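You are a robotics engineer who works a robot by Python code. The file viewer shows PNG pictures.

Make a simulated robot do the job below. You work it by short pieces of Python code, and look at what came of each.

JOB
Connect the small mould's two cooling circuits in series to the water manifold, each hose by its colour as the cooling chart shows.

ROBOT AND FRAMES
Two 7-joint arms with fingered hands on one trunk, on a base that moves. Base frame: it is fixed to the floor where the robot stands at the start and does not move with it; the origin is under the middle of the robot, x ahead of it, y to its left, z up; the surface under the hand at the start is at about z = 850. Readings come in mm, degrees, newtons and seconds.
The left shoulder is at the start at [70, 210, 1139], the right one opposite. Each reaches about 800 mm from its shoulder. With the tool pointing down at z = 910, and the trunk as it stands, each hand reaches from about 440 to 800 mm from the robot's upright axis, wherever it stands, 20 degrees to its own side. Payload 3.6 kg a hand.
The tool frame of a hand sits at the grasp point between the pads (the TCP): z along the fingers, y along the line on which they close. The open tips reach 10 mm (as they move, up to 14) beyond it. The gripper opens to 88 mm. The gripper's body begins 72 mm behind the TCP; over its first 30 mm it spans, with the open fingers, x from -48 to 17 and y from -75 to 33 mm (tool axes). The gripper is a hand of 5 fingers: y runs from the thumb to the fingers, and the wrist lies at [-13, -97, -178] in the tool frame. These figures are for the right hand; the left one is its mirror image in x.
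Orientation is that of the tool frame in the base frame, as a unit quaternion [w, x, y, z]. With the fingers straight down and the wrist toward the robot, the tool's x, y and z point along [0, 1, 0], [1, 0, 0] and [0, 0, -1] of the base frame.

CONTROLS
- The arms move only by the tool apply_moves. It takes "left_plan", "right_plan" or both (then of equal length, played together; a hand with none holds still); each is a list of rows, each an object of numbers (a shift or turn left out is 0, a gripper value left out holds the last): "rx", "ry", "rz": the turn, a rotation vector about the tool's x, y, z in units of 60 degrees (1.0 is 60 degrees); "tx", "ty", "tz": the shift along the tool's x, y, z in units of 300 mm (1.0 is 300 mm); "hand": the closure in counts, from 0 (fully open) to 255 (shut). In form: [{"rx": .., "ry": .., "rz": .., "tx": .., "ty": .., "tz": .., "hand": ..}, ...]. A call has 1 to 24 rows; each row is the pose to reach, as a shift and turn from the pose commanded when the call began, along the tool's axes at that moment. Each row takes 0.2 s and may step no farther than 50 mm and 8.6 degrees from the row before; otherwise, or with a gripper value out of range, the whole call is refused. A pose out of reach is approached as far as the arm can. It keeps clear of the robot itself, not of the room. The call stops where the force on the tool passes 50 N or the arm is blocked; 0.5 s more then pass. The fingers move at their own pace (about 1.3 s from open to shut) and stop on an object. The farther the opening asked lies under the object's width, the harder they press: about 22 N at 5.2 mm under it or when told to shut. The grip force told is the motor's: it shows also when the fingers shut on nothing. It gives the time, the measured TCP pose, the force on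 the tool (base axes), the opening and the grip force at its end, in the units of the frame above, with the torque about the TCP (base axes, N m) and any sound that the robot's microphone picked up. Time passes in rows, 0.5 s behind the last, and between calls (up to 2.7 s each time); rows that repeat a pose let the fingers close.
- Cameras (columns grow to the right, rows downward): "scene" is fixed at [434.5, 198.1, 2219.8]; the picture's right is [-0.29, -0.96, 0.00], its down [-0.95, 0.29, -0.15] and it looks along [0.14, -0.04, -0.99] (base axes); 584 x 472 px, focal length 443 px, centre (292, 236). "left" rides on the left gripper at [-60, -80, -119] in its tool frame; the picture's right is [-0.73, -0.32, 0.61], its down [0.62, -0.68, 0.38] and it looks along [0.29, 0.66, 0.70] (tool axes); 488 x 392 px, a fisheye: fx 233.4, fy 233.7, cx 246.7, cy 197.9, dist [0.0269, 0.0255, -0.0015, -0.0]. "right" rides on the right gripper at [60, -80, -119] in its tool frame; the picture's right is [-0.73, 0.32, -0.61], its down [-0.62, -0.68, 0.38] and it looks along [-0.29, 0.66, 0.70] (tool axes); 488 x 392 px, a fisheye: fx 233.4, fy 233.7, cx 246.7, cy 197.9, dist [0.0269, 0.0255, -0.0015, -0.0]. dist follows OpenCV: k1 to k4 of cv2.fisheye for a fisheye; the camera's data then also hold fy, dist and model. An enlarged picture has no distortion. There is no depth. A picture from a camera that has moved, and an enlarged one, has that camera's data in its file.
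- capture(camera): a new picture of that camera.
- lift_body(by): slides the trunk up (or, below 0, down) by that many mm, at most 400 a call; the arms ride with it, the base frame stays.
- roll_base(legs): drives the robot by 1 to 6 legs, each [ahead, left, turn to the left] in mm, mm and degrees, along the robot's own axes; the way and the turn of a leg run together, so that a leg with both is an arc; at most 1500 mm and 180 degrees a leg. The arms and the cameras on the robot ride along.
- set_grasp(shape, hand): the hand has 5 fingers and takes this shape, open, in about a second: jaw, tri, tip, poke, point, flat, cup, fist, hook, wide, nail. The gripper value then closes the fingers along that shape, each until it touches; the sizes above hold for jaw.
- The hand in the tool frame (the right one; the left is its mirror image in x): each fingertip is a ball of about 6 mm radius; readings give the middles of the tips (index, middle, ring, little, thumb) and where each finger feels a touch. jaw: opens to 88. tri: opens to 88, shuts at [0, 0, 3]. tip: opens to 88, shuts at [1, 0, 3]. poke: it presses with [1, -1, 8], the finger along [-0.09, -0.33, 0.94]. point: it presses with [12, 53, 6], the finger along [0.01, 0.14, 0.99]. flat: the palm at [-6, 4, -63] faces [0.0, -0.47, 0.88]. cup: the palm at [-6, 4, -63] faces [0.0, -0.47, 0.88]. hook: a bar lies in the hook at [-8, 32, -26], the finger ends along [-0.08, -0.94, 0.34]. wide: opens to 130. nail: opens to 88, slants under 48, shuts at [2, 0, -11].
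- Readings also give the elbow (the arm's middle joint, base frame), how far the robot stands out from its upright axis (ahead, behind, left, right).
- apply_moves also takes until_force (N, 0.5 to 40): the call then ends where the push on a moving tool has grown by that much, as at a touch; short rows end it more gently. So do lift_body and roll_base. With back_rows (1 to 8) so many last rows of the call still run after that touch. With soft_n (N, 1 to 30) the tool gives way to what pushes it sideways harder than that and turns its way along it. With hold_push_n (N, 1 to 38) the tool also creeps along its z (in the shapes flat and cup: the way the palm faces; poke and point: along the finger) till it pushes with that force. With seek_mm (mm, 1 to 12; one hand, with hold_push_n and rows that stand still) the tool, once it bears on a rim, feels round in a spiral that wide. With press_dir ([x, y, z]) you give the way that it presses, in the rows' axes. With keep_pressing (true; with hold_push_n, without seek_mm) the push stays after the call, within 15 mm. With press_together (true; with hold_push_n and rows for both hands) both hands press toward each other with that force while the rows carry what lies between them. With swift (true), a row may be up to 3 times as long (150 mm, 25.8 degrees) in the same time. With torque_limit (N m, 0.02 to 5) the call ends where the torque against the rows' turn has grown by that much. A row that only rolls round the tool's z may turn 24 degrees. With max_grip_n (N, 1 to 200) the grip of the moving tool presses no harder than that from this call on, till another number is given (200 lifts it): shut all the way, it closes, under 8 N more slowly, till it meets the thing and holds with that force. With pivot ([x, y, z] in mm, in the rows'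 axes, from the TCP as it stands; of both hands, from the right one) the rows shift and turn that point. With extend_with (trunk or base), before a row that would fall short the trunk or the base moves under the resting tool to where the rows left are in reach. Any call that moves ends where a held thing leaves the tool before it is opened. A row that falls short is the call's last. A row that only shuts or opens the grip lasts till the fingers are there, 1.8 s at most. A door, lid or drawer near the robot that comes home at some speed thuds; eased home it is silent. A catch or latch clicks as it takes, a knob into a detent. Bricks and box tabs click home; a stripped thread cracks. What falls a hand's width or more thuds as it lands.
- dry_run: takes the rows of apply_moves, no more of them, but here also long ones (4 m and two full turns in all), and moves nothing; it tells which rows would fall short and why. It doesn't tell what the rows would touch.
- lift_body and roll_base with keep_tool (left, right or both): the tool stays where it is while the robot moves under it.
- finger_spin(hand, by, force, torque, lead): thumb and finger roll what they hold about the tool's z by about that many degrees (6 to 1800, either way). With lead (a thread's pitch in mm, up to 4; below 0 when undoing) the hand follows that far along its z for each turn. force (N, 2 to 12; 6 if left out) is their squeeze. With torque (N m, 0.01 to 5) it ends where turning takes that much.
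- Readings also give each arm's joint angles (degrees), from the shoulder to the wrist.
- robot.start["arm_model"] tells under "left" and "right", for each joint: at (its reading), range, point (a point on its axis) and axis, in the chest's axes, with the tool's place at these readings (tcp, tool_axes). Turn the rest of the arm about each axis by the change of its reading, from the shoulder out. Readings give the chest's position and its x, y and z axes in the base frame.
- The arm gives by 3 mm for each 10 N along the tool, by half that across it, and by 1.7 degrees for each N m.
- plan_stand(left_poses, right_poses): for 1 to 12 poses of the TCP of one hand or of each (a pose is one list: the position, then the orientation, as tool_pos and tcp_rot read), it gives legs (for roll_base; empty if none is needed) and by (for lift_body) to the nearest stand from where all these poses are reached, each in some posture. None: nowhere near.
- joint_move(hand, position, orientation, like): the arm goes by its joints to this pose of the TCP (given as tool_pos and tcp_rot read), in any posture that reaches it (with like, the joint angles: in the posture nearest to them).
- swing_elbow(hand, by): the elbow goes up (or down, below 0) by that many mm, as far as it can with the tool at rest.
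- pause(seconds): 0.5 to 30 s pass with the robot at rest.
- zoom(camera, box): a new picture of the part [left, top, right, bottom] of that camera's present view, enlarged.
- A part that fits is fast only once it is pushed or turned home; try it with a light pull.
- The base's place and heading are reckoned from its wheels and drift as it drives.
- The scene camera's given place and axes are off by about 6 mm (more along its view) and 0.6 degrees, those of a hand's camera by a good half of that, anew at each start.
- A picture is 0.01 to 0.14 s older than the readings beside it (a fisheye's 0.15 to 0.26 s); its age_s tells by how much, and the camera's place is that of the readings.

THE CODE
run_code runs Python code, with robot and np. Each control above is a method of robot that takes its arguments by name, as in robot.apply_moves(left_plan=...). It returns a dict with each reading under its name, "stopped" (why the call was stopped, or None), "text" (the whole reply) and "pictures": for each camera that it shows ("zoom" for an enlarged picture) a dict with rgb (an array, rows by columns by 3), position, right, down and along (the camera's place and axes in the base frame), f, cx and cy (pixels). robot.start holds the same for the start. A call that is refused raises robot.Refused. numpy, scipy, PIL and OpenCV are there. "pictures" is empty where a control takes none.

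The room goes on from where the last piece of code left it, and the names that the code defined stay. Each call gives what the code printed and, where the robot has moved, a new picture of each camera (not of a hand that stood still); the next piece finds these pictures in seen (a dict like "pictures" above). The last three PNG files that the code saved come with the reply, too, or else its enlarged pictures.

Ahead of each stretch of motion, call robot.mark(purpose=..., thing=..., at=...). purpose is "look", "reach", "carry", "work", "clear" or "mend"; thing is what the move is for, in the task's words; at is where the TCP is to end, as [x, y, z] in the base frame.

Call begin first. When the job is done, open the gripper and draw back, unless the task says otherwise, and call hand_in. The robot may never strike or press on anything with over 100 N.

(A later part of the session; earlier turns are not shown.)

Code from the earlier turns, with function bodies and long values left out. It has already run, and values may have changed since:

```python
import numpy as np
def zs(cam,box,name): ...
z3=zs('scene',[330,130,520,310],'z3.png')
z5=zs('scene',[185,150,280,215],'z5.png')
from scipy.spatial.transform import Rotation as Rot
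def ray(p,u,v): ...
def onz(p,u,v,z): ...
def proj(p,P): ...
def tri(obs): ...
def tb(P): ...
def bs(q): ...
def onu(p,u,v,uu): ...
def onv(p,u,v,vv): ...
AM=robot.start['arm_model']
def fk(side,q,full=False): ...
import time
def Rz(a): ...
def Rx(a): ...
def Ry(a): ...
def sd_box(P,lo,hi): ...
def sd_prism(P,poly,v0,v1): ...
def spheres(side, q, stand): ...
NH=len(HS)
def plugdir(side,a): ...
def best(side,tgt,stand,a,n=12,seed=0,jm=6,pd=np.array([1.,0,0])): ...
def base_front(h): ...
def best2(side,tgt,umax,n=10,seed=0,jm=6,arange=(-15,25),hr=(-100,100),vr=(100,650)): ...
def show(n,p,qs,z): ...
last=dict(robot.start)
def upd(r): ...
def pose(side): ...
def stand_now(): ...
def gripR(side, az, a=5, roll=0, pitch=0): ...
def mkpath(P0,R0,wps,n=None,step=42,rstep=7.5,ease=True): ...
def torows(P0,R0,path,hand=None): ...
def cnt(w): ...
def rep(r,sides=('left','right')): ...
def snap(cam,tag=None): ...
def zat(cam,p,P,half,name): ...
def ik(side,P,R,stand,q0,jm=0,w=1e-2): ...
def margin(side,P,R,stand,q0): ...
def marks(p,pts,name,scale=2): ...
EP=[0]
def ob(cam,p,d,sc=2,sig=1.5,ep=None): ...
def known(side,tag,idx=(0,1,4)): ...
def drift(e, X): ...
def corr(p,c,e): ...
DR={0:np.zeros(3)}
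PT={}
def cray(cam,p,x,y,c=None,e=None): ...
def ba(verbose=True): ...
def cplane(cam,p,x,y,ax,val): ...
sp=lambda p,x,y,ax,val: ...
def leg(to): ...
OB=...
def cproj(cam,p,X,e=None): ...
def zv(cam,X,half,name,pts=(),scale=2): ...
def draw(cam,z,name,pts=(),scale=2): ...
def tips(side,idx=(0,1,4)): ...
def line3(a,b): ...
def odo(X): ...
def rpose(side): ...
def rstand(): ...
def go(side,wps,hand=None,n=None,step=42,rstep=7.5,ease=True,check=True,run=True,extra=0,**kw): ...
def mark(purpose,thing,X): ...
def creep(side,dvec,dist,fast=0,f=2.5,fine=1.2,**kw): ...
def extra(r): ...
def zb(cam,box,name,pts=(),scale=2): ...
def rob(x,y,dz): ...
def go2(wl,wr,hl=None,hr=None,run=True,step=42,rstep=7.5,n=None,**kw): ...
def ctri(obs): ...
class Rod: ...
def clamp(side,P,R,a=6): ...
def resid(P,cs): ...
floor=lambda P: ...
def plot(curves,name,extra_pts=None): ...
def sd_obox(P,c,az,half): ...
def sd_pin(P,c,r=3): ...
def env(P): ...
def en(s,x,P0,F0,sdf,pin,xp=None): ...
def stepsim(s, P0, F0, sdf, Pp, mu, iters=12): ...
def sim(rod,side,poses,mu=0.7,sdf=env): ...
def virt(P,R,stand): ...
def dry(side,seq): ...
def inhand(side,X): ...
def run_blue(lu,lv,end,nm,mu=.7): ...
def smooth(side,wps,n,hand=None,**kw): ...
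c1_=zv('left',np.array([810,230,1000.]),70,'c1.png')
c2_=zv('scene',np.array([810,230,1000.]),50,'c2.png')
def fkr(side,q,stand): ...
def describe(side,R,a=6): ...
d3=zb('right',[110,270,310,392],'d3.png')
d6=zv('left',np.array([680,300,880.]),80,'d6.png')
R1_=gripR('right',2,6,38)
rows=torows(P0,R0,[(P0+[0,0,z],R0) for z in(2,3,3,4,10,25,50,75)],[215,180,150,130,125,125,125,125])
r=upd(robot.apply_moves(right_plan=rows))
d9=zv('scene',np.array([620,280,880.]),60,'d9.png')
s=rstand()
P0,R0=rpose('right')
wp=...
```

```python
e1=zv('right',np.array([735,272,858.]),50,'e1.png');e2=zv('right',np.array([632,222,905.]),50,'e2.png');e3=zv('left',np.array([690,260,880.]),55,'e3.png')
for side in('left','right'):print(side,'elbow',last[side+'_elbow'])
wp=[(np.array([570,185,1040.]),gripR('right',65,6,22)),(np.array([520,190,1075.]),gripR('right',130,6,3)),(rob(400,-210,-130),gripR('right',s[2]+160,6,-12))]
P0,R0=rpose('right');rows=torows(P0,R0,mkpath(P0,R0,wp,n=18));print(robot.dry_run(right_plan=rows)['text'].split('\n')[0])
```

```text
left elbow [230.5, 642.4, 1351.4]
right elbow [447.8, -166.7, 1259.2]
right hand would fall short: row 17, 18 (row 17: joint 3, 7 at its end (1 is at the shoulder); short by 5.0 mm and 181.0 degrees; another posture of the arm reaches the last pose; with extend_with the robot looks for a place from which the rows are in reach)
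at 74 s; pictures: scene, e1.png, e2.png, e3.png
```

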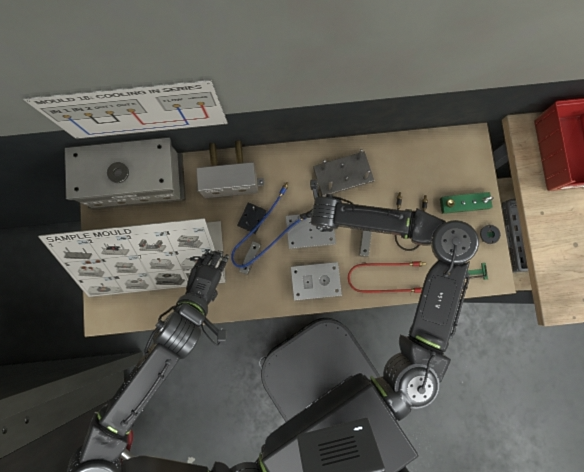

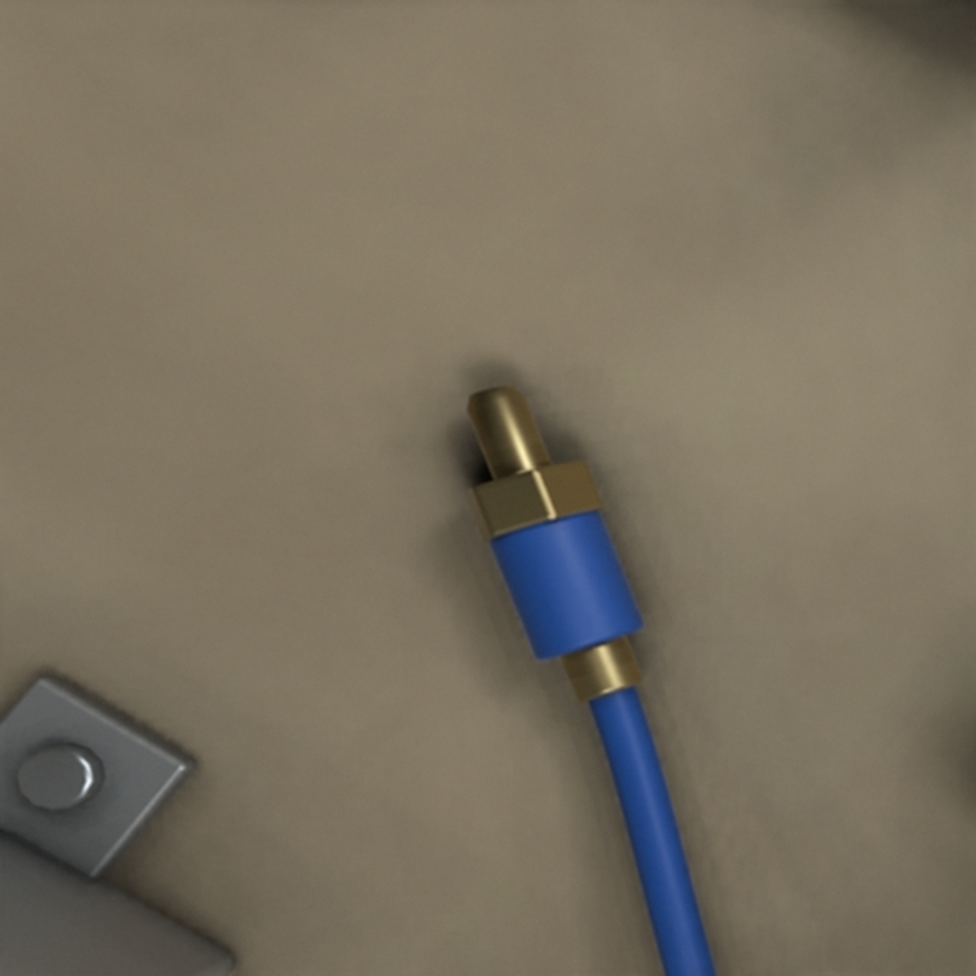

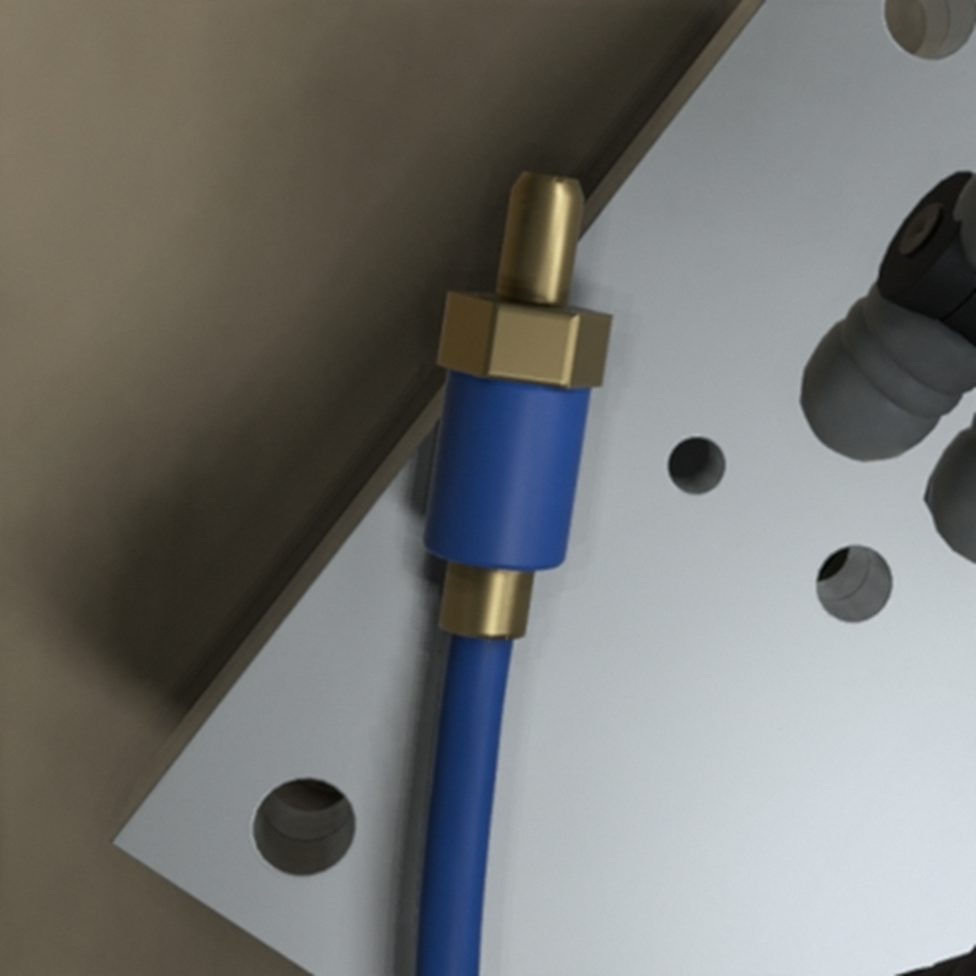

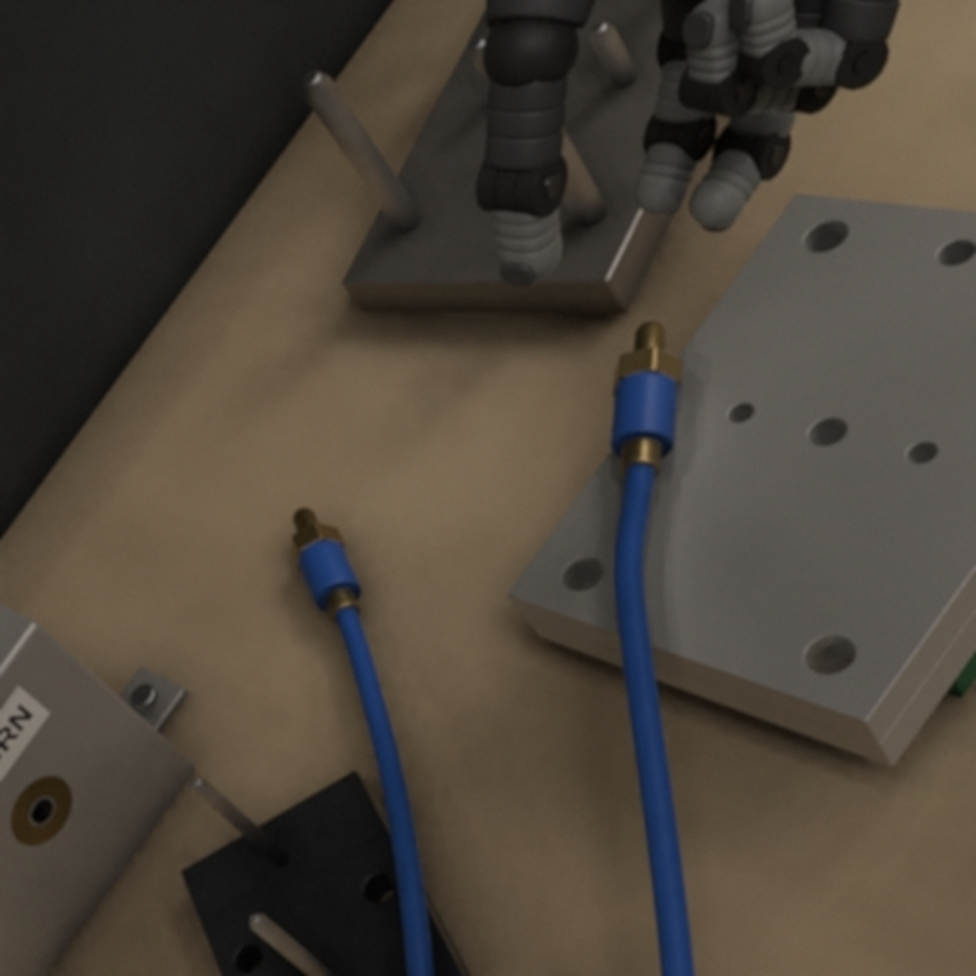

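```python
def torows(P0,R0,path,hand=None):
    rows=[];pv=np.zeros(3)
    for i,(P,R) in enumerate(path):
        t=R0.T@(P-P0)/300;r=np.degrees(Rot.from_matrix(R0.T@R).as_rotvec());n=np.linalg.norm(r)
        if n>90:
            r2=r*(n-360)/n
            if np.linalg.norm(r2-pv)<np.linalg.norm(r-pv):r=r2
        pv=r;r=r/60
        row=dict(tx=float(t[0]),ty=float(t[1]),tz=float(t[2]),rx=float(r[0]),ry=float(r[1]),rz=float(r[2]))
        if hand is not None: row['hand']=float(hand[i] if np.ndim(hand) else hand)
        rows.append(row)
    return rows
ob('right',e1,{'aT':(492,392),'aB':(611,688),'bolt':(52,777)},sig=1);ob('right',e2,{'bT':(551,177),'bB':(481,630),'ph1':(304,826),'ph2':(697,464),'ph3':(854,583)},sig=1)
ob('left',e3,{'aT':(302,514),'aB':(345,608),'bT':(651,326),'bB':(642,462),'ph1':(583,574),'ph2':(741,412),'ph3':(827,432),'ph4':(830,655),'bolt':(143,693),'RET':(42,810),'bp1':(198,781),'bp2':(257,918)},sig=1)
ob('scene',d9,{'aT':(589,152),'aB':(531,258),'ph1':(611,453),'ph2':(765,465),'ph3':(770,524),'ph4':(629,627)},sig=1)
ob('left',d6,{'FLOW':(84,756),'RET':(183,620)},sig=1);ob('scene',z5,{'FLOW':(191,302)},sc=1,sig=1)
ob('right',d3,{'bp1':(588,98),'bp2':(661,205),'bar1':(812,210),'bar2':(889,330),'cbr':(853,449)},sig=1)
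ba()
for k in('aT','aB','bT','bB','ph1','FLOW','RET','bp1','bp2'):print(k,PT[k])
P0,R0=rpose('right');rows=torows(P0,R0,mkpath(P0,R0,wp,n=18));tx=robot.dry_run(right_plan=rows)['text'].split('\n')[0];print(tx)
if 'every' in tx:
    r=upd(robot.apply_moves(right_plan=rows,swift=True));rep(r);print(last['stands out'],last['right_elbow'])
```

```text
{'scene': [0.08, 0.82, 5.62, -0.28, -0.39, 0.0], 'left': [-1.86, -0.67, 5.33, 0.02, -0.1, -0.06], 'right': [0.14, -3.41, -1.42, 0.5, -0.18, 0.12]} {0: [0.0, 0.0, 0.0], 1: [-1.33, 0.87, -0.17]}
rms 0.6066139468924013 bad []
aT [755.6 264.2 856.2]
aB [714.3 291.1 858.4]
bT [649.3 194.  901.9]
bB [625.4 236.9 903.3]
ph1 [626.4 267.6 892.7]
FLOW [733.2 484.4 897.6]
RET [732.6 404.2 899.6]
bp1 [674.6 373.2 914.9]
bp2 [631.2 397.9 914.7]
every row is in reach
t 77.7 stopped None stand [  34.9  198.4   28.  1223.3]
left P [ 456.8  447.9 1199.8] F [-0.6  0.9  0. ] w 87.8 g 0.1 q [121.5, 40.6, -102.3, 112.3, 95.5, -45.5, 26.9]
right P [ 487.4  201.4 1094.4] F [-0.4 -0.3  0.7] w 46.1 g 0.0 q [114.1, 80.9, -111.4, 121.6, 129.0, -52.1, -40.6]
[557.0, 267.0, 454.0, 578.0] [354.9, -257.8, 1246.1]
at 78 s; pictures: scene, right
```

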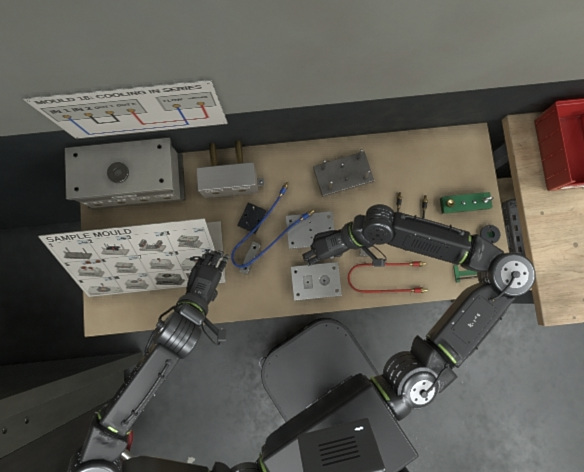

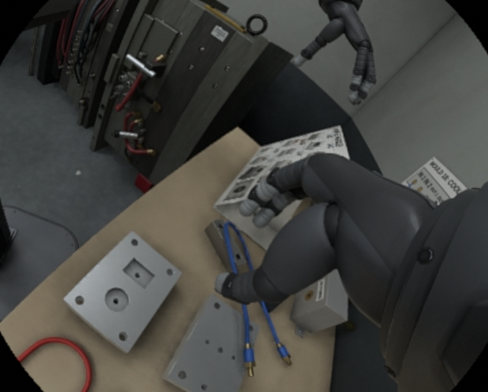

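```python
def base_front(h):
    h=np.radians(h);return 165*abs(np.cos(h))+115*abs(np.sin(h))+100
def grasp_pose(side,Tp,Bp,back=25,a=7):
    d=Tp-Bp;d[2]=0;d/=np.linalg.norm(d);az=np.degrees(np.arctan2(d[1],d[0]));G=Tp-d*back;G[2]=(Tp[2]+Bp[2])/2+3.5
    return G,gripR(side,az,a),az
GA,RA,azA=grasp_pose('left',PT['aT'],PT['aB']);GB,RB,azB=grasp_pose('left',PT['bT'],PT['bB']);print(GA,azA,GB,azB)
ql=[90,30,-110,70,90,-55,110]
for h in(-20,-35,-50):
  for v in(200,280):
    for cz in(1150,1223):
        st=(335-base_front(h),v,h,cz)
        print(np.round(st),margin('left',GA,RA,st,ql),margin('left',np.array([712,484,901.]),gripR('left',0,7,10),st,ql),margin('left',GB,RB,st,ql))
```

```text
[734.6 277.8 860.8] -33.0721061581538 [637.1 215.8 906.1] -60.89562973901839
[  41.  200.  -20. 1150.] (11.2, [102.0, 28.0, -136.0, 73.0, 76.0, -70.0, 131.0], 95) (5.8, [114.0, 54.0, -141.0, 76.0, 86.0, -75.0, 133.0], -19) (11.9, [114.0, 34.0, -135.0, 106.0, 63.0, -69.0, 131.0], 123)
[  41.  200.  -20. 1223.] (14.7, [90.0, 26.0, -132.0, 65.0, 70.0, -66.0, 133.0], 107) (11.6, [100.0, 52.0, -135.0, 71.0, 82.0, -69.0, 136.0], -12) (13.4, [102.0, 33.0, -134.0, 101.0, 54.0, -68.0, 135.0], 128)
[  41.  280.  -20. 1150.] (10.0, [99.0, 14.0, -137.0, 60.0, 85.0, -71.0, 130.0], 93) (5.2, [112.0, 43.0, -142.0, 76.0, 92.0, -76.0, 141.0], -22) (12.9, [112.0, 19.0, -134.0, 95.0, 72.0, -68.0, 132.0], 125)
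[  41.  280.  -20. 1223.] (13.2, [87.0, 12.0, -134.0, 50.0, 79.0, -68.0, 130.0], 104) (10.0, [100.0, 42.0, -137.0, 71.0, 87.0, -71.0, 144.0], -14) (13.9, [101.0, 18.0, -133.0, 90.0, 63.0, -67.0, 136.0], 131)
[  34.  200.  -35. 1150.] (7.4, [108.0, 53.0, -140.0, 88.0, 67.0, -74.0, 136.0], 73) (-4.5, [135.0, 83.0, -151.0, 86.0, 71.0, -85.0, 131.0], -27) (4.7, [121.0, 59.0, -142.0, 118.0, 56.0, -76.0, 131.0], 91)
[  34.  200.  -35. 1223.] (12.7, [94.0, 51.0, -134.0, 80.0, 63.0, -68.0, 139.0], 93) (7.6, [110.0, 79.0, -139.0, 81.0, 72.0, -73.0, 136.0], -17) (8.5, [106.0, 57.0, -138.0, 113.0, 47.0, -72.0, 137.0], 109)
[  34.  280.  -35. 1150.] (7.5, [105.0, 39.0, -139.0, 79.0, 76.0, -73.0, 138.0], 68) (-1.9, [126.0, 71.0, -149.0, 88.0, 80.0, -83.0, 143.0], -31) (7.3, [117.0, 42.0, -140.0, 109.0, 65.0, -74.0, 137.0], 98)
[  34.  280.  -35. 1223.] (11.7, [93.0, 37.0, -135.0, 71.0, 72.0, -69.0, 141.0], 86) (6.6, [108.0, 69.0, -140.0, 83.0, 77.0, -74.0, 146.0], -18) (9.6, [104.0, 41.0, -137.0, 104.0, 56.0, -71.0, 142.0], 113)
[  41.  200.  -50. 1150.] (-2.6, [126.0, 85.0, -150.0, 100.0, 54.0, -84.0, 133.0], 35) (27.3, [6.0, 120.0, -59.0, 92.0, 95.0, -54.0, 133.0], 12) (14.8, [-15.0, 119.0, -17.0, 129.0, 54.0, -66.0, 141.0], 137)
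[  41.  200.  -50. 1223.] (9.0, [100.0, 78.0, -138.0, 93.0, 54.0, -72.0, 142.0], 76) (32.4, [-2.0, 111.0, -56.0, 88.0, 90.0, -49.0, 140.0], 19) (0.0, [117.0, 89.0, -147.0, 124.0, 37.0, -81.0, 131.0], 69)
[  41.  280.  -50. 1150.] (1.2, [116.0, 67.0, -146.0, 95.0, 65.0, -80.0, 142.0], 37) (24.8, [-9.0, 122.0, -41.0, 97.0, 97.0, -56.0, 144.0], 8) (-3.1, [129.0, 70.0, -150.0, 122.0, 56.0, -84.0, 137.0], 50)
[  41.  280.  -50. 1223.] (8.5, [98.0, 63.0, -138.0, 88.0, 62.0, -72.0, 147.0], 71) (22.2, [-13.0, 109.0, -36.0, 93.0, 85.0, -59.0, 150.0], 6) (2.8, [111.0, 67.0, -144.0, 117.0, 48.0, -78.0, 144.0], 85)
at 78 s; pictures: none, as the robot has not moved
```

```python
def jac(side,q):
    P,Rt,pts,axs,_=fk(side,q,True);return P,Rt,np.vstack([np.cross(axs,P-pts).T,axs.T*300])
def track(side,q,poses,W=np.ones(7),gain=0.,qc=None,sub=3):
    # poses in chest axes
    rg=np.array(AM[side]['range'],float);q=np.array(q,float);out=[];qc=rg.mean(1) if qc is None else qc
    for Pt,Rt in poses:
        for it in range(sub):
            P,R,J=jac(side,q);e=np.r_[Pt-P,Rot.from_matrix(Rt@R.T).as_rotvec()*300];w=1/W.copy()
            for _ in range(3):
                Jp=(w[:,None]*J.T)@np.linalg.inv((J*w)@J.T+4*np.eye(6));dq=np.degrees(Jp@e)
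                if gain and it==0:dq+=(np.eye(7)-Jp@J)@(gain*(qc-q)*(w>1e-5))
                bad=((q+dq<rg[:,0])|(q+dq>rg[:,1]))&(w>1e-5)
                if not bad.any():break
                w[bad]=1e-6
            q=np.clip(q+dq,rg[:,0],rg[:,1])
        out.append(q.copy())
    return out
MOV=[('left',[119.1,20.1,-98.4,102.5,80.2,-80.9,83.8],[128.6,53,-107.8,100,99.6,-65.5,25.1]),('left',[128.8,52.8,-107.7,99.5,100,-65.8,24.8],[120.9,40.8,-101.3,112.2,95.3,-46.3,26.8]),
('right',[-30,79.4,38.9,91.6,67.5,-63.1,32.3],[-42.4,98.2,21,86.2,72.5,-36.8,51.3]),('right',[-47.3,100.7,20.1,84.9,72,-31.7,54.8],[-14.1,94.5,35,91.9,64,-61.7,42.2]),
('right',[-14.1,94.5,35,91.9,64,-61.7,42.2],[-5.5,86.7,38.4,102.2,29,-46,53.1]),('right',[44.4,53.5,20.2,102.2,24.5,-62.9,13.1],[75,5.9,-14.4,69.5,-35,-74.7,57.2]),
('right',[81.5,25.5,-101.6,55.5,86.8,-73.1,161.2],[95.7,54.5,-117.8,100.9,83.6,-64.1,167.7]),('right',[95.7,54.5,-117.8,100.9,83.6,-64.1,167.7],[103.9,56.5,-115.2,104.1,89.6,-72.7,166.2])]
for side,qa,qb in MOV:
    path=mkpath(*fk(side,qa),[fk(side,qb)],n=20,ease=False)
    print(side,track(side,qa,path)[-1]-qb, np.array(qb)-qa)
```

```text
left [-10.6   1.2  14.2   0.   -5.6  -6.6   0.8] [  9.5  32.9  -9.4  -2.5  19.4  15.4 -58.7]
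left [ 0.9 -0.1 -1.1 -0.   0.5  0.7 -0.1] [ -7.9 -12.    6.4  12.7  -4.7  19.5   2. ]
right [-0.2 -0.1  0.3  0.  -0.  -0.1 -0. ] [-12.4  18.8 -17.9  -5.4   5.   26.3  19. ]
right [-3.4 -0.3  3.8  0.  -0.3 -0.4 -0.2] [ 33.2  -6.2  14.9   7.   -8.  -30.  -12.6]
right [-1.9  0.1  1.7  0.  -0.   0.1  0.2] [  8.6  -7.8   3.4  10.3 -35.   15.7  10.9]
right [ 0.7  2.3 -3.7 -0.   3.  -1.4  2.2] [ 30.6 -47.6 -34.6 -32.7 -59.5 -11.8  44.1]
right [-9.6  2.1 13.  -0.  -4.4 -6.  -1. ] [ 14.2  29.  -16.2  45.4  -3.2   9.    6.5]
right [-0.4  0.1  0.5 -0.  -0.2 -0.2 -0. ] [ 8.2  2.   2.6  3.2  6.  -8.6 -1.5]
at 78 s; pictures: none, as the robot has not moved
```

```python
def swivels(side,P,R,stand,q0,n=60,stepdeg=4):
    # all postures on the self-motion curve through the one nearest q0
    q,e=ik(side,P,R,stand,q0,jm=-30)
    if e>1:return []
    Rb=Rz(stand[2]);Pc=Rb.T@(P-np.array([stand[0],stand[1],stand[3]]));Rc=Rb.T@R;rg=np.array(AM[side]['range'],float);out=[q]
    for sg in(1,-1):
        x=q.copy();pn=None
        for i in range(n):
            _,_,J=jac(side,x);nv=np.linalg.svd(J)[2][-1];nv=nv*sg*np.sign(nv[2]) if pn is None else nv*np.sign(nv@pn);pn=nv;x=x+nv*stepdeg
            p,r,J=jac(side,x);x=x+np.degrees(np.linalg.pinv(J)@np.r_[Pc-p,Rot.from_matrix(Rc@r.T).as_rotvec()*300])
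            if min((x-rg[:,0]).min(),(rg[:,1]-x).min())<-30:break
            out.append(x.copy())
    return out
def jmar(side,q):
    rg=np.array(AM[side]['range'],float);return min((q-rg[:,0]).min(),(rg[:,1]-q).min())
def clr(side,q,stand):
    X,r,_,_=spheres(side,q,stand);return min((OB['card'](X)-r).min(),(OB['mould'](X)-r)[NH-3:].min(),(OB['manif'](X)-r)[NH-3:].min())
def bestq(side,P,R,stand,q0):
    c=[(min(jmar(side,q),clr(side,q,stand)),q) for q in swivels(side,np.array(P,float),R,stand,np.array(q0,float),n=25,stepdeg=5)]
    if not c:return (-99,None,None,None)
    s,q=max(c,key=lambda x:x[0]);return round(float(s)),round(float(jmar(side,q))),round(float(clr(side,q,stand))),q.round(0).astype(int).tolist()
t=time.time()
for h in(-10,-25,-40):
  for v in(100,200,300):
    for cz in(1223,1300):
        st=(335-base_front(h),v,h,cz)
        f=[bestq('left',[706,484,901.],gripR('left',0,7,ro),st,ql) for ro in(0,20,40)]
        print(np.round(st),'A',bestq('left',GA,RA,st,ql)[0],'B',bestq('left',GB,RB,st,ql)[0],'F',[x[0] for x in f],max(f,key=lambda x:x[0]))
print(time.time()-t)
```

```text
[  53.  100.  -10. 1223.] A 18 B 16 F [11, -11, -26] (11, 11, 28, [95, 42, -136, 61, 77, -70, 130])
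[  53.  100.  -10. 1300.] A 23 B 19 F [17, -5, -28] (17, 17, 35, [80, 38, -128, 48, 74, -64, 129])
[  53.  200.  -10. 1223.] A 15 B 15 F [7, -13, -21] (7, 7, 11, [97, 31, -138, 65, 83, -74, 140])
[  53.  200.  -10. 1300.] A 20 B 17 F [12, -9, -18] (12, 12, 21, [84, 27, -135, 52, 81, -69, 139])
[  53.  300.  -10. 1223.] A 10 B 15 F [4, -13, -17] (4, 4, 5, [97, 16, -143, 60, 94, -75, 145])
[  53.  300.  -10. 1300.] A -99 B 17 F [8, -10, -14] (8, 8, 10, [83, 14, -137, 46, 88, -73, 143])
[  37.  100.  -25. 1223.] A 16 B 13 F [10, -13, -25] (10, 10, 24, [101, 67, -137, 71, 70, -71, 132])
[  37.  100.  -25. 1300.] A 22 B 17 F [18, -4, -20] (18, 18, 34, [82, 61, -129, 60, 71, -63, 134])
[  37.  200.  -25. 1223.] A 14 B 12 F [4, -15, -22] (4, 4, 7, [103, 55, -143, 76, 76, -74, 144])
[  37.  200.  -25. 1300.] A 18 B 14 F [12, -8, -15] (12, 12, 17, [86, 51, -133, 66, 74, -69, 145])
[  37.  300.  -25. 1223.] A 12 B 13 F [0, -13, -16] (0, 0, 3, [103, 40, -147, 74, 88, -75, 151])
[  37.  300.  -25. 1300.] A 17 B 14 F [8, -7, -11] (8, 9, 8, [87, 38, -136, 64, 81, -72, 151])
[  35.  100.  -40. 1223.] A 14 B 10 F [17, -4, -25] (17, 17, 32, [-11, 99, -32, 78, 71, -64, 134])
[  35.  100.  -40. 1300.] A 23 B 17 F [21, -6, -18] (21, 21, 37, [75, 84, -122, 68, 66, -60, 136])
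[  35.  200.  -40. 1223.] A 12 B 6 F [-5, -20, -21] (-5, -5, -5, [121, 85, -152, 86, 63, -81, 142])
[  35.  200.  -40. 1300.] A 18 B 11 F [13, -12, -19] (13, 13, 17, [88, 76, -134, 76, 67, -68, 148])
[  35.  300.  -40. 1223.] A 11 B 8 F [-6, -18, -26] (-6, -6, -4, [114, 67, -153, 87, 76, -79, 155])
[  35.  300.  -40. 1300.] A 16 B 11 F [8, -8, -13] (8, 8, 9, [90, 64, -137, 77, 73, -73, 157])
21.302440881729126
at 78 s; pictures: none, as the robot has not moved
```

```python
mark('reach','blue hose plug',GA)
r=upd(robot.set_grasp(shape='tri',hand='left'))
r=upd(robot.lift_body(by=80))
def rleg(to):
    e=DR[EP[0]];p=odo([to[0],to[1],0]);return leg((p[0],p[1],to[2]-e[2]))
def newep(): 
    k=max(DR)+1;DR[k]=DR[EP[0]].copy();EP[0]=k
r=upd(robot.roll_base(legs=[rleg((40,185,-22))]));rep(r);print(extra(r));newep()
f1=zb('right',[0,0,330,330],'f1.png')
f2=zv('left',np.array([700,330,880.]),70,'f2.png',['aT','aB','bT','bB','RET','FLOW','bp1','bp2','ph1','ph2','ph3','ph4','bar1','bolt'])
```

```text
t 83.0 stopped None stand [  41.3  183.3  -23.1 1300.4]
left P [ 498.7   10.2 1280.6] F [0.5 0.3 0.4] w 86.2 g 0.1 q [121.7, 40.5, -102.1, 112.0, 95.9, -45.9, 26.6]
right P [ 327.4 -166.9 1175.1] F [ 0.7 -0.3 -0.4] w 46.1 g 0.0 q [117.4, 80.6, -114.5, 121.6, 129.6, -52.0, -40.7]
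[]
at 83 s; pictures: scene, right, left, f1.png, f2.png
```

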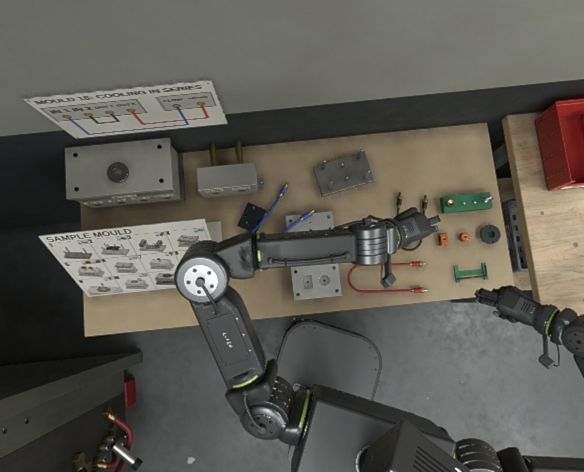

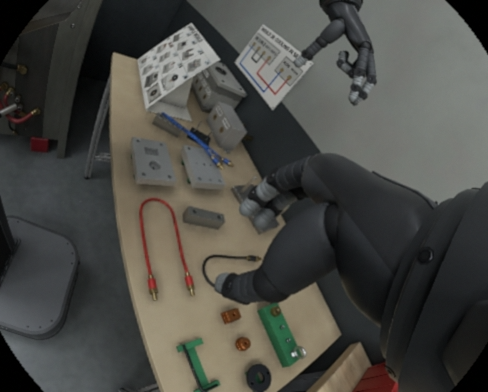

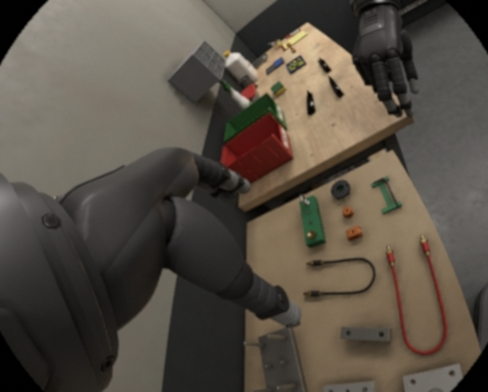

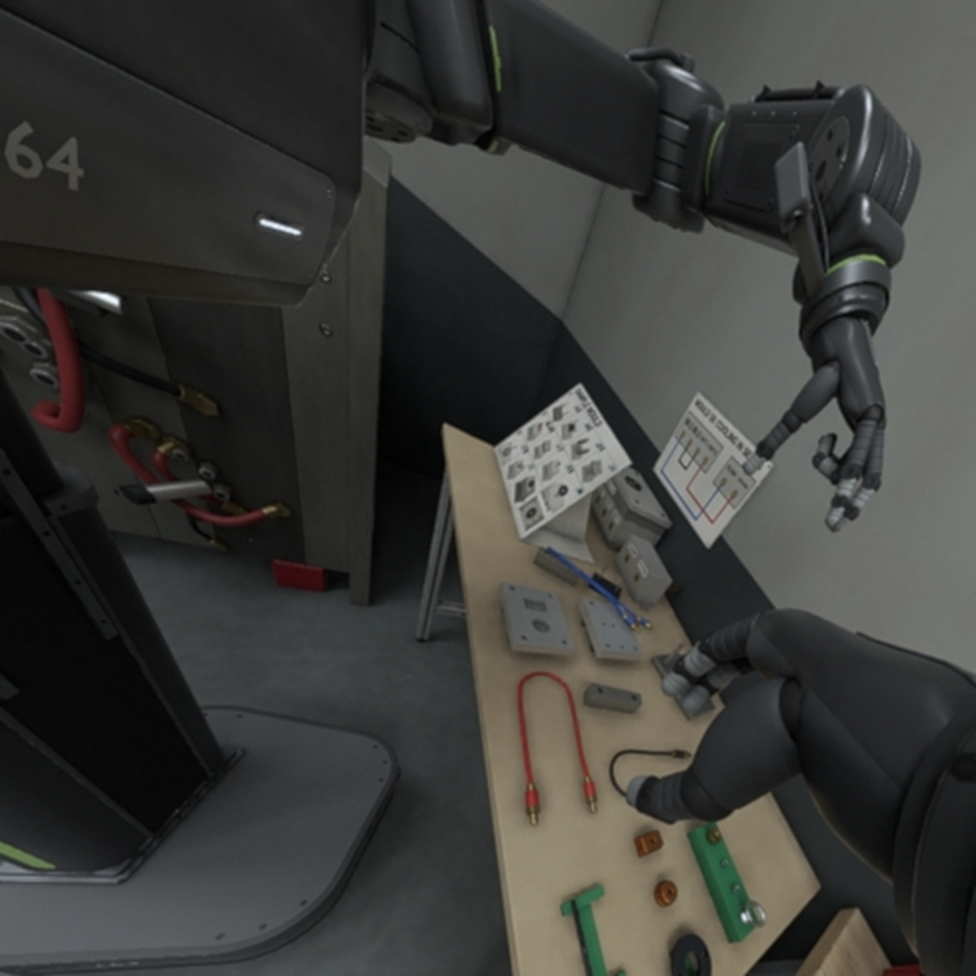

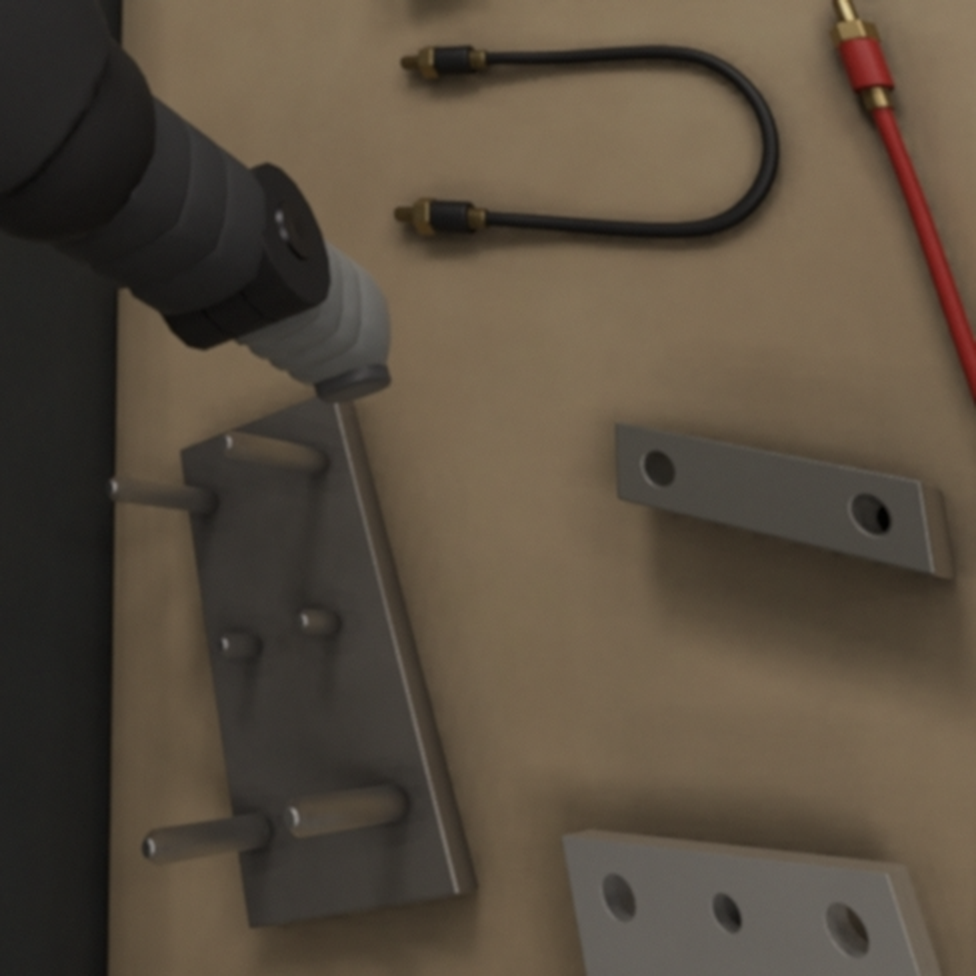

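```python
f3=zb('right',[50,90,170,210],'f3.png')
o,_=cray('right',f1,200,200);print('cam',o)
print('leg foot',cplane('right',f1,421/2,640/2,2,0),'edge on floor',[cplane('right',f1,x/2,y/2,2,0) for x,y in[(466,620),(478,720),(495,850)]],'at z200',[cplane('right',f1,x/2,y/2,2,200) for x,y in[(466,620),(478,720),(495,850)]])
print('big mould',cplane('right',f1,370/2,605/2,2,0),cplane('right',f1,275/2,583/2,2,0))
for z in(100,150,200,250):print(z,'base corner',cplane('right',f1,392/2,765/2,2,z),'column foot',cplane('right',f1,238/2,755/2,2,z),cplane('right',f1,135/2,870/2,2,z))
Sn=snap('scene');f4=zb('scene',[250,290,430,450],'f4.png');print(rstand())
```

```text
cam [ 218.1 -206.9 1282.7]
leg foot [383.9 891.7   0. ] edge on floor [array([ 559.4, 1041.2,    0. ]), array([551.9, 492.2,   0. ]), array([549.2,  -2.4,   0. ])] at z200 [array([506.2, 846.6, 200. ]), array([499.8, 383.2, 200. ]), array([497.6, -34.2, 200. ])]
big mould [ 225.  1057.8    0. ] [ -23.6 1106.1    0. ]
100 base corner [286.3 304.6 100. ] column foot [  1.1 384.5 100. ] [-89.7 156.9 100. ]
150 base corner [283.4 282.9 150. ] column foot [ 10.2 359.5 150. ] [-76.7 141.5 150. ]
200 base corner [280.5 261.3 200. ] column foot [ 19.4 334.5 200. ] [-63.6 126.2 200. ]
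250 base corner [277.6 239.7 250. ] column foot [ 28.6 309.5 250. ] [-50.6 110.8 250. ]
[  39.3  185.6  -23.3 1300.4]
at 83 s; pictures: f3.png, f4.png
```

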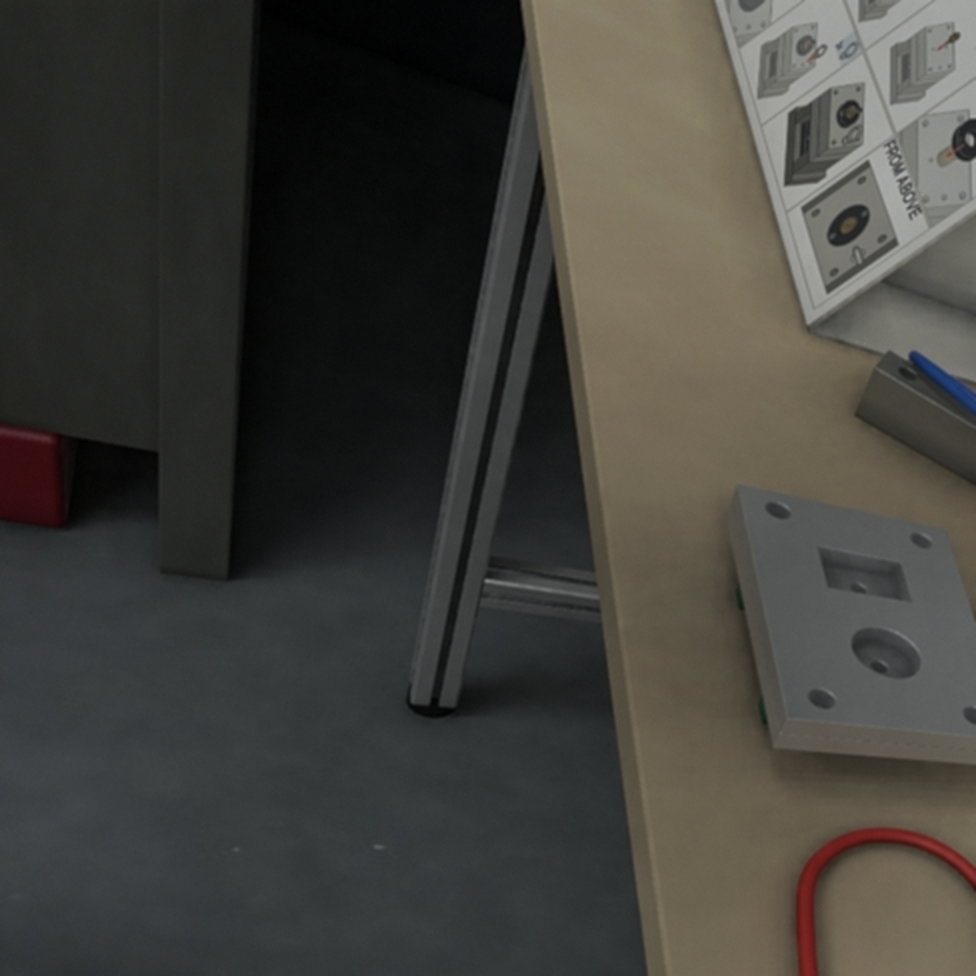

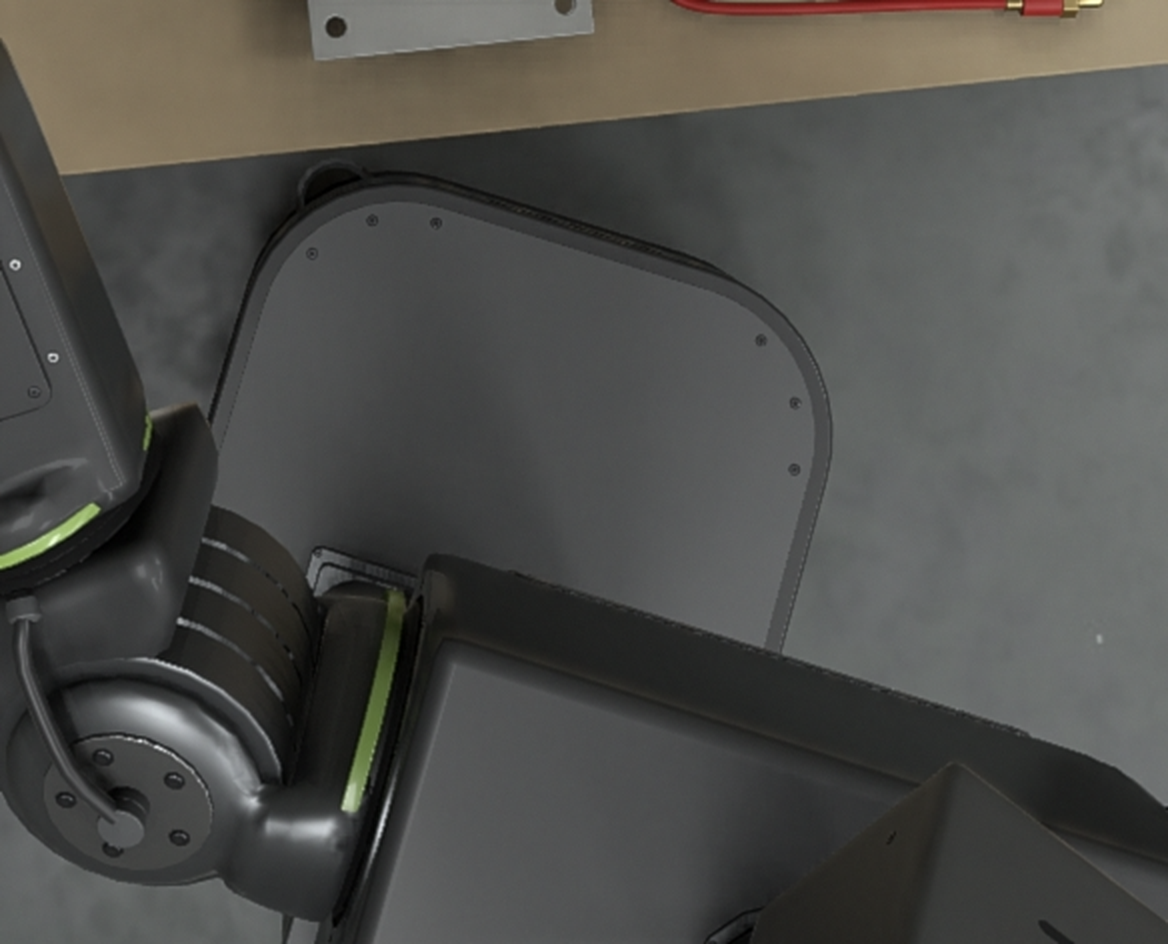

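```python
ob('scene',c2_,{'P1':(845,582),'P2':(909,783)},sig=1);ob('scene',z3,{'P3':(126,53)},sc=1,sig=1)
ob('left',c1_,{'P1':(606,474),'P2':(749,481),'P3':(701,287),'pin':(845,277)},sig=1,ep=1)
ob('left',f2,{'pin':(229,441),'P1':(150,848),'P2':(294,817),'P3':(114,488),'klT':(396,214),'krT':(402,62),'klB':(484,217),'krB':(484,59)},sig=1)
ob('right',f3,{'cbr':(812,326),'bar2':(907,372)},sig=1.2)
ba()
GA,RA,azA=grasp_pose('left',PT['aT'],PT['aB']);print(GA,azA,rstand())
def predict(side,path,stand=None,q=None):
    s=rstand() if stand is None else stand;Rb=Rz(s[2]);c=np.array([s[0],s[1],s[3]]);q=last[side+'_joint angles'] if q is None else q
    qs=track(side,q,[(Rb.T@(P-c),Rb.T@R) for P,R in path]);return qs,[round(float(clr(side,x,s))) for x in qs]
P0,R0=rpose('left')
wp=[(np.array([640,190,1130.]),gripR('left',-95,7,-3)),(GA+[-8,-8,120],gripR('left',azA-10,7,0)),(GA+[0,0,55],RA)]
path=mkpath(P0,R0,wp,n=20);qs,c=predict('left',path+mkpath(GA+[0,0,55],RA,[(GA,RA)]));print(qs[-1],c)
print(robot.dry_run(left_plan=torows(P0,R0,path+[(GA,RA)]))['text'].split('\n')[0])
```

```text
{'scene': [-1.74, 0.77, 5.31, -0.29, -0.31, -0.04], 'left': [-2.34, -0.58, 5.26, 0.0, -0.03, -0.07], 'right': [-0.02, -4.03, -1.19, 0.32, -0.12, 0.01]} {0: [0.0, 0.0, 0.0], 1: [-1.3, 0.73, -0.17], 2: [-1.17, 5.19, 0.4]}
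rms 0.6372211699495266 bad []
[734.1 277.9 860.9] -33.0745290250163 [  41.7  185.3  -22.7 1300.4]
[  75.5   29.4 -121.9   56.5   59.3  -63.6  132.5] [280, 277, 273, 268, 263, 257, 251, 242, 230, 219, 207, 196, 185, 174, 164, 153, 143, 133, 124, 122, 112, 102]
every row is in reach
at 83 s; pictures: scene
```

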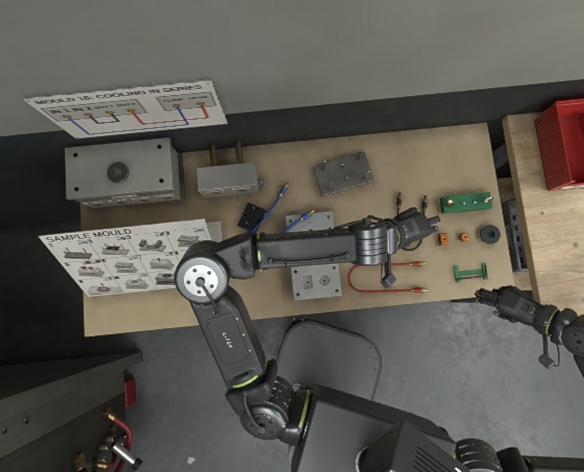

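```python
wp[-1]=(GA+[0,0,35],RA)
r=go('left',wp,n=21,hand=(20,cnt(32)))
g1=zv('left',GA+[0,0,10],60,'g1.png',['aT','aB']+tips('left'));print(last['left_fingertips'])
g2=zv('right',GA+[0,0,15],24,'g2.png',['aT','aB','bT','bB']+tips('left'))
```

```text
t 88.4 stopped None stand [  42.4  182.9  -23.1 1299.3]
left P [736.5 269.7 895.5] F [0.4 0.8 0.3] w 30.1 g 0.1 q [80.3, 33.6, -120.6, 64.6, 58.2, -67.9, 132.7]
 room [736.2 276.6 895.5] []
g1.png aT 722 358
g1.png aB 329 593
[[-8.3, 21.6, 3.9], [6.8, 23.1, 4.2], [21.2, -6.5, -46.4], [30.5, -6.3, -51.8], [-0.1, -22.4, 2.7]]
g2.png aT 544 618
g2.png aB 363 495
g2.png bT 384 664
g2.png bB 211 472
at 88 s; pictures: scene, left, g1.png, g2.png
```

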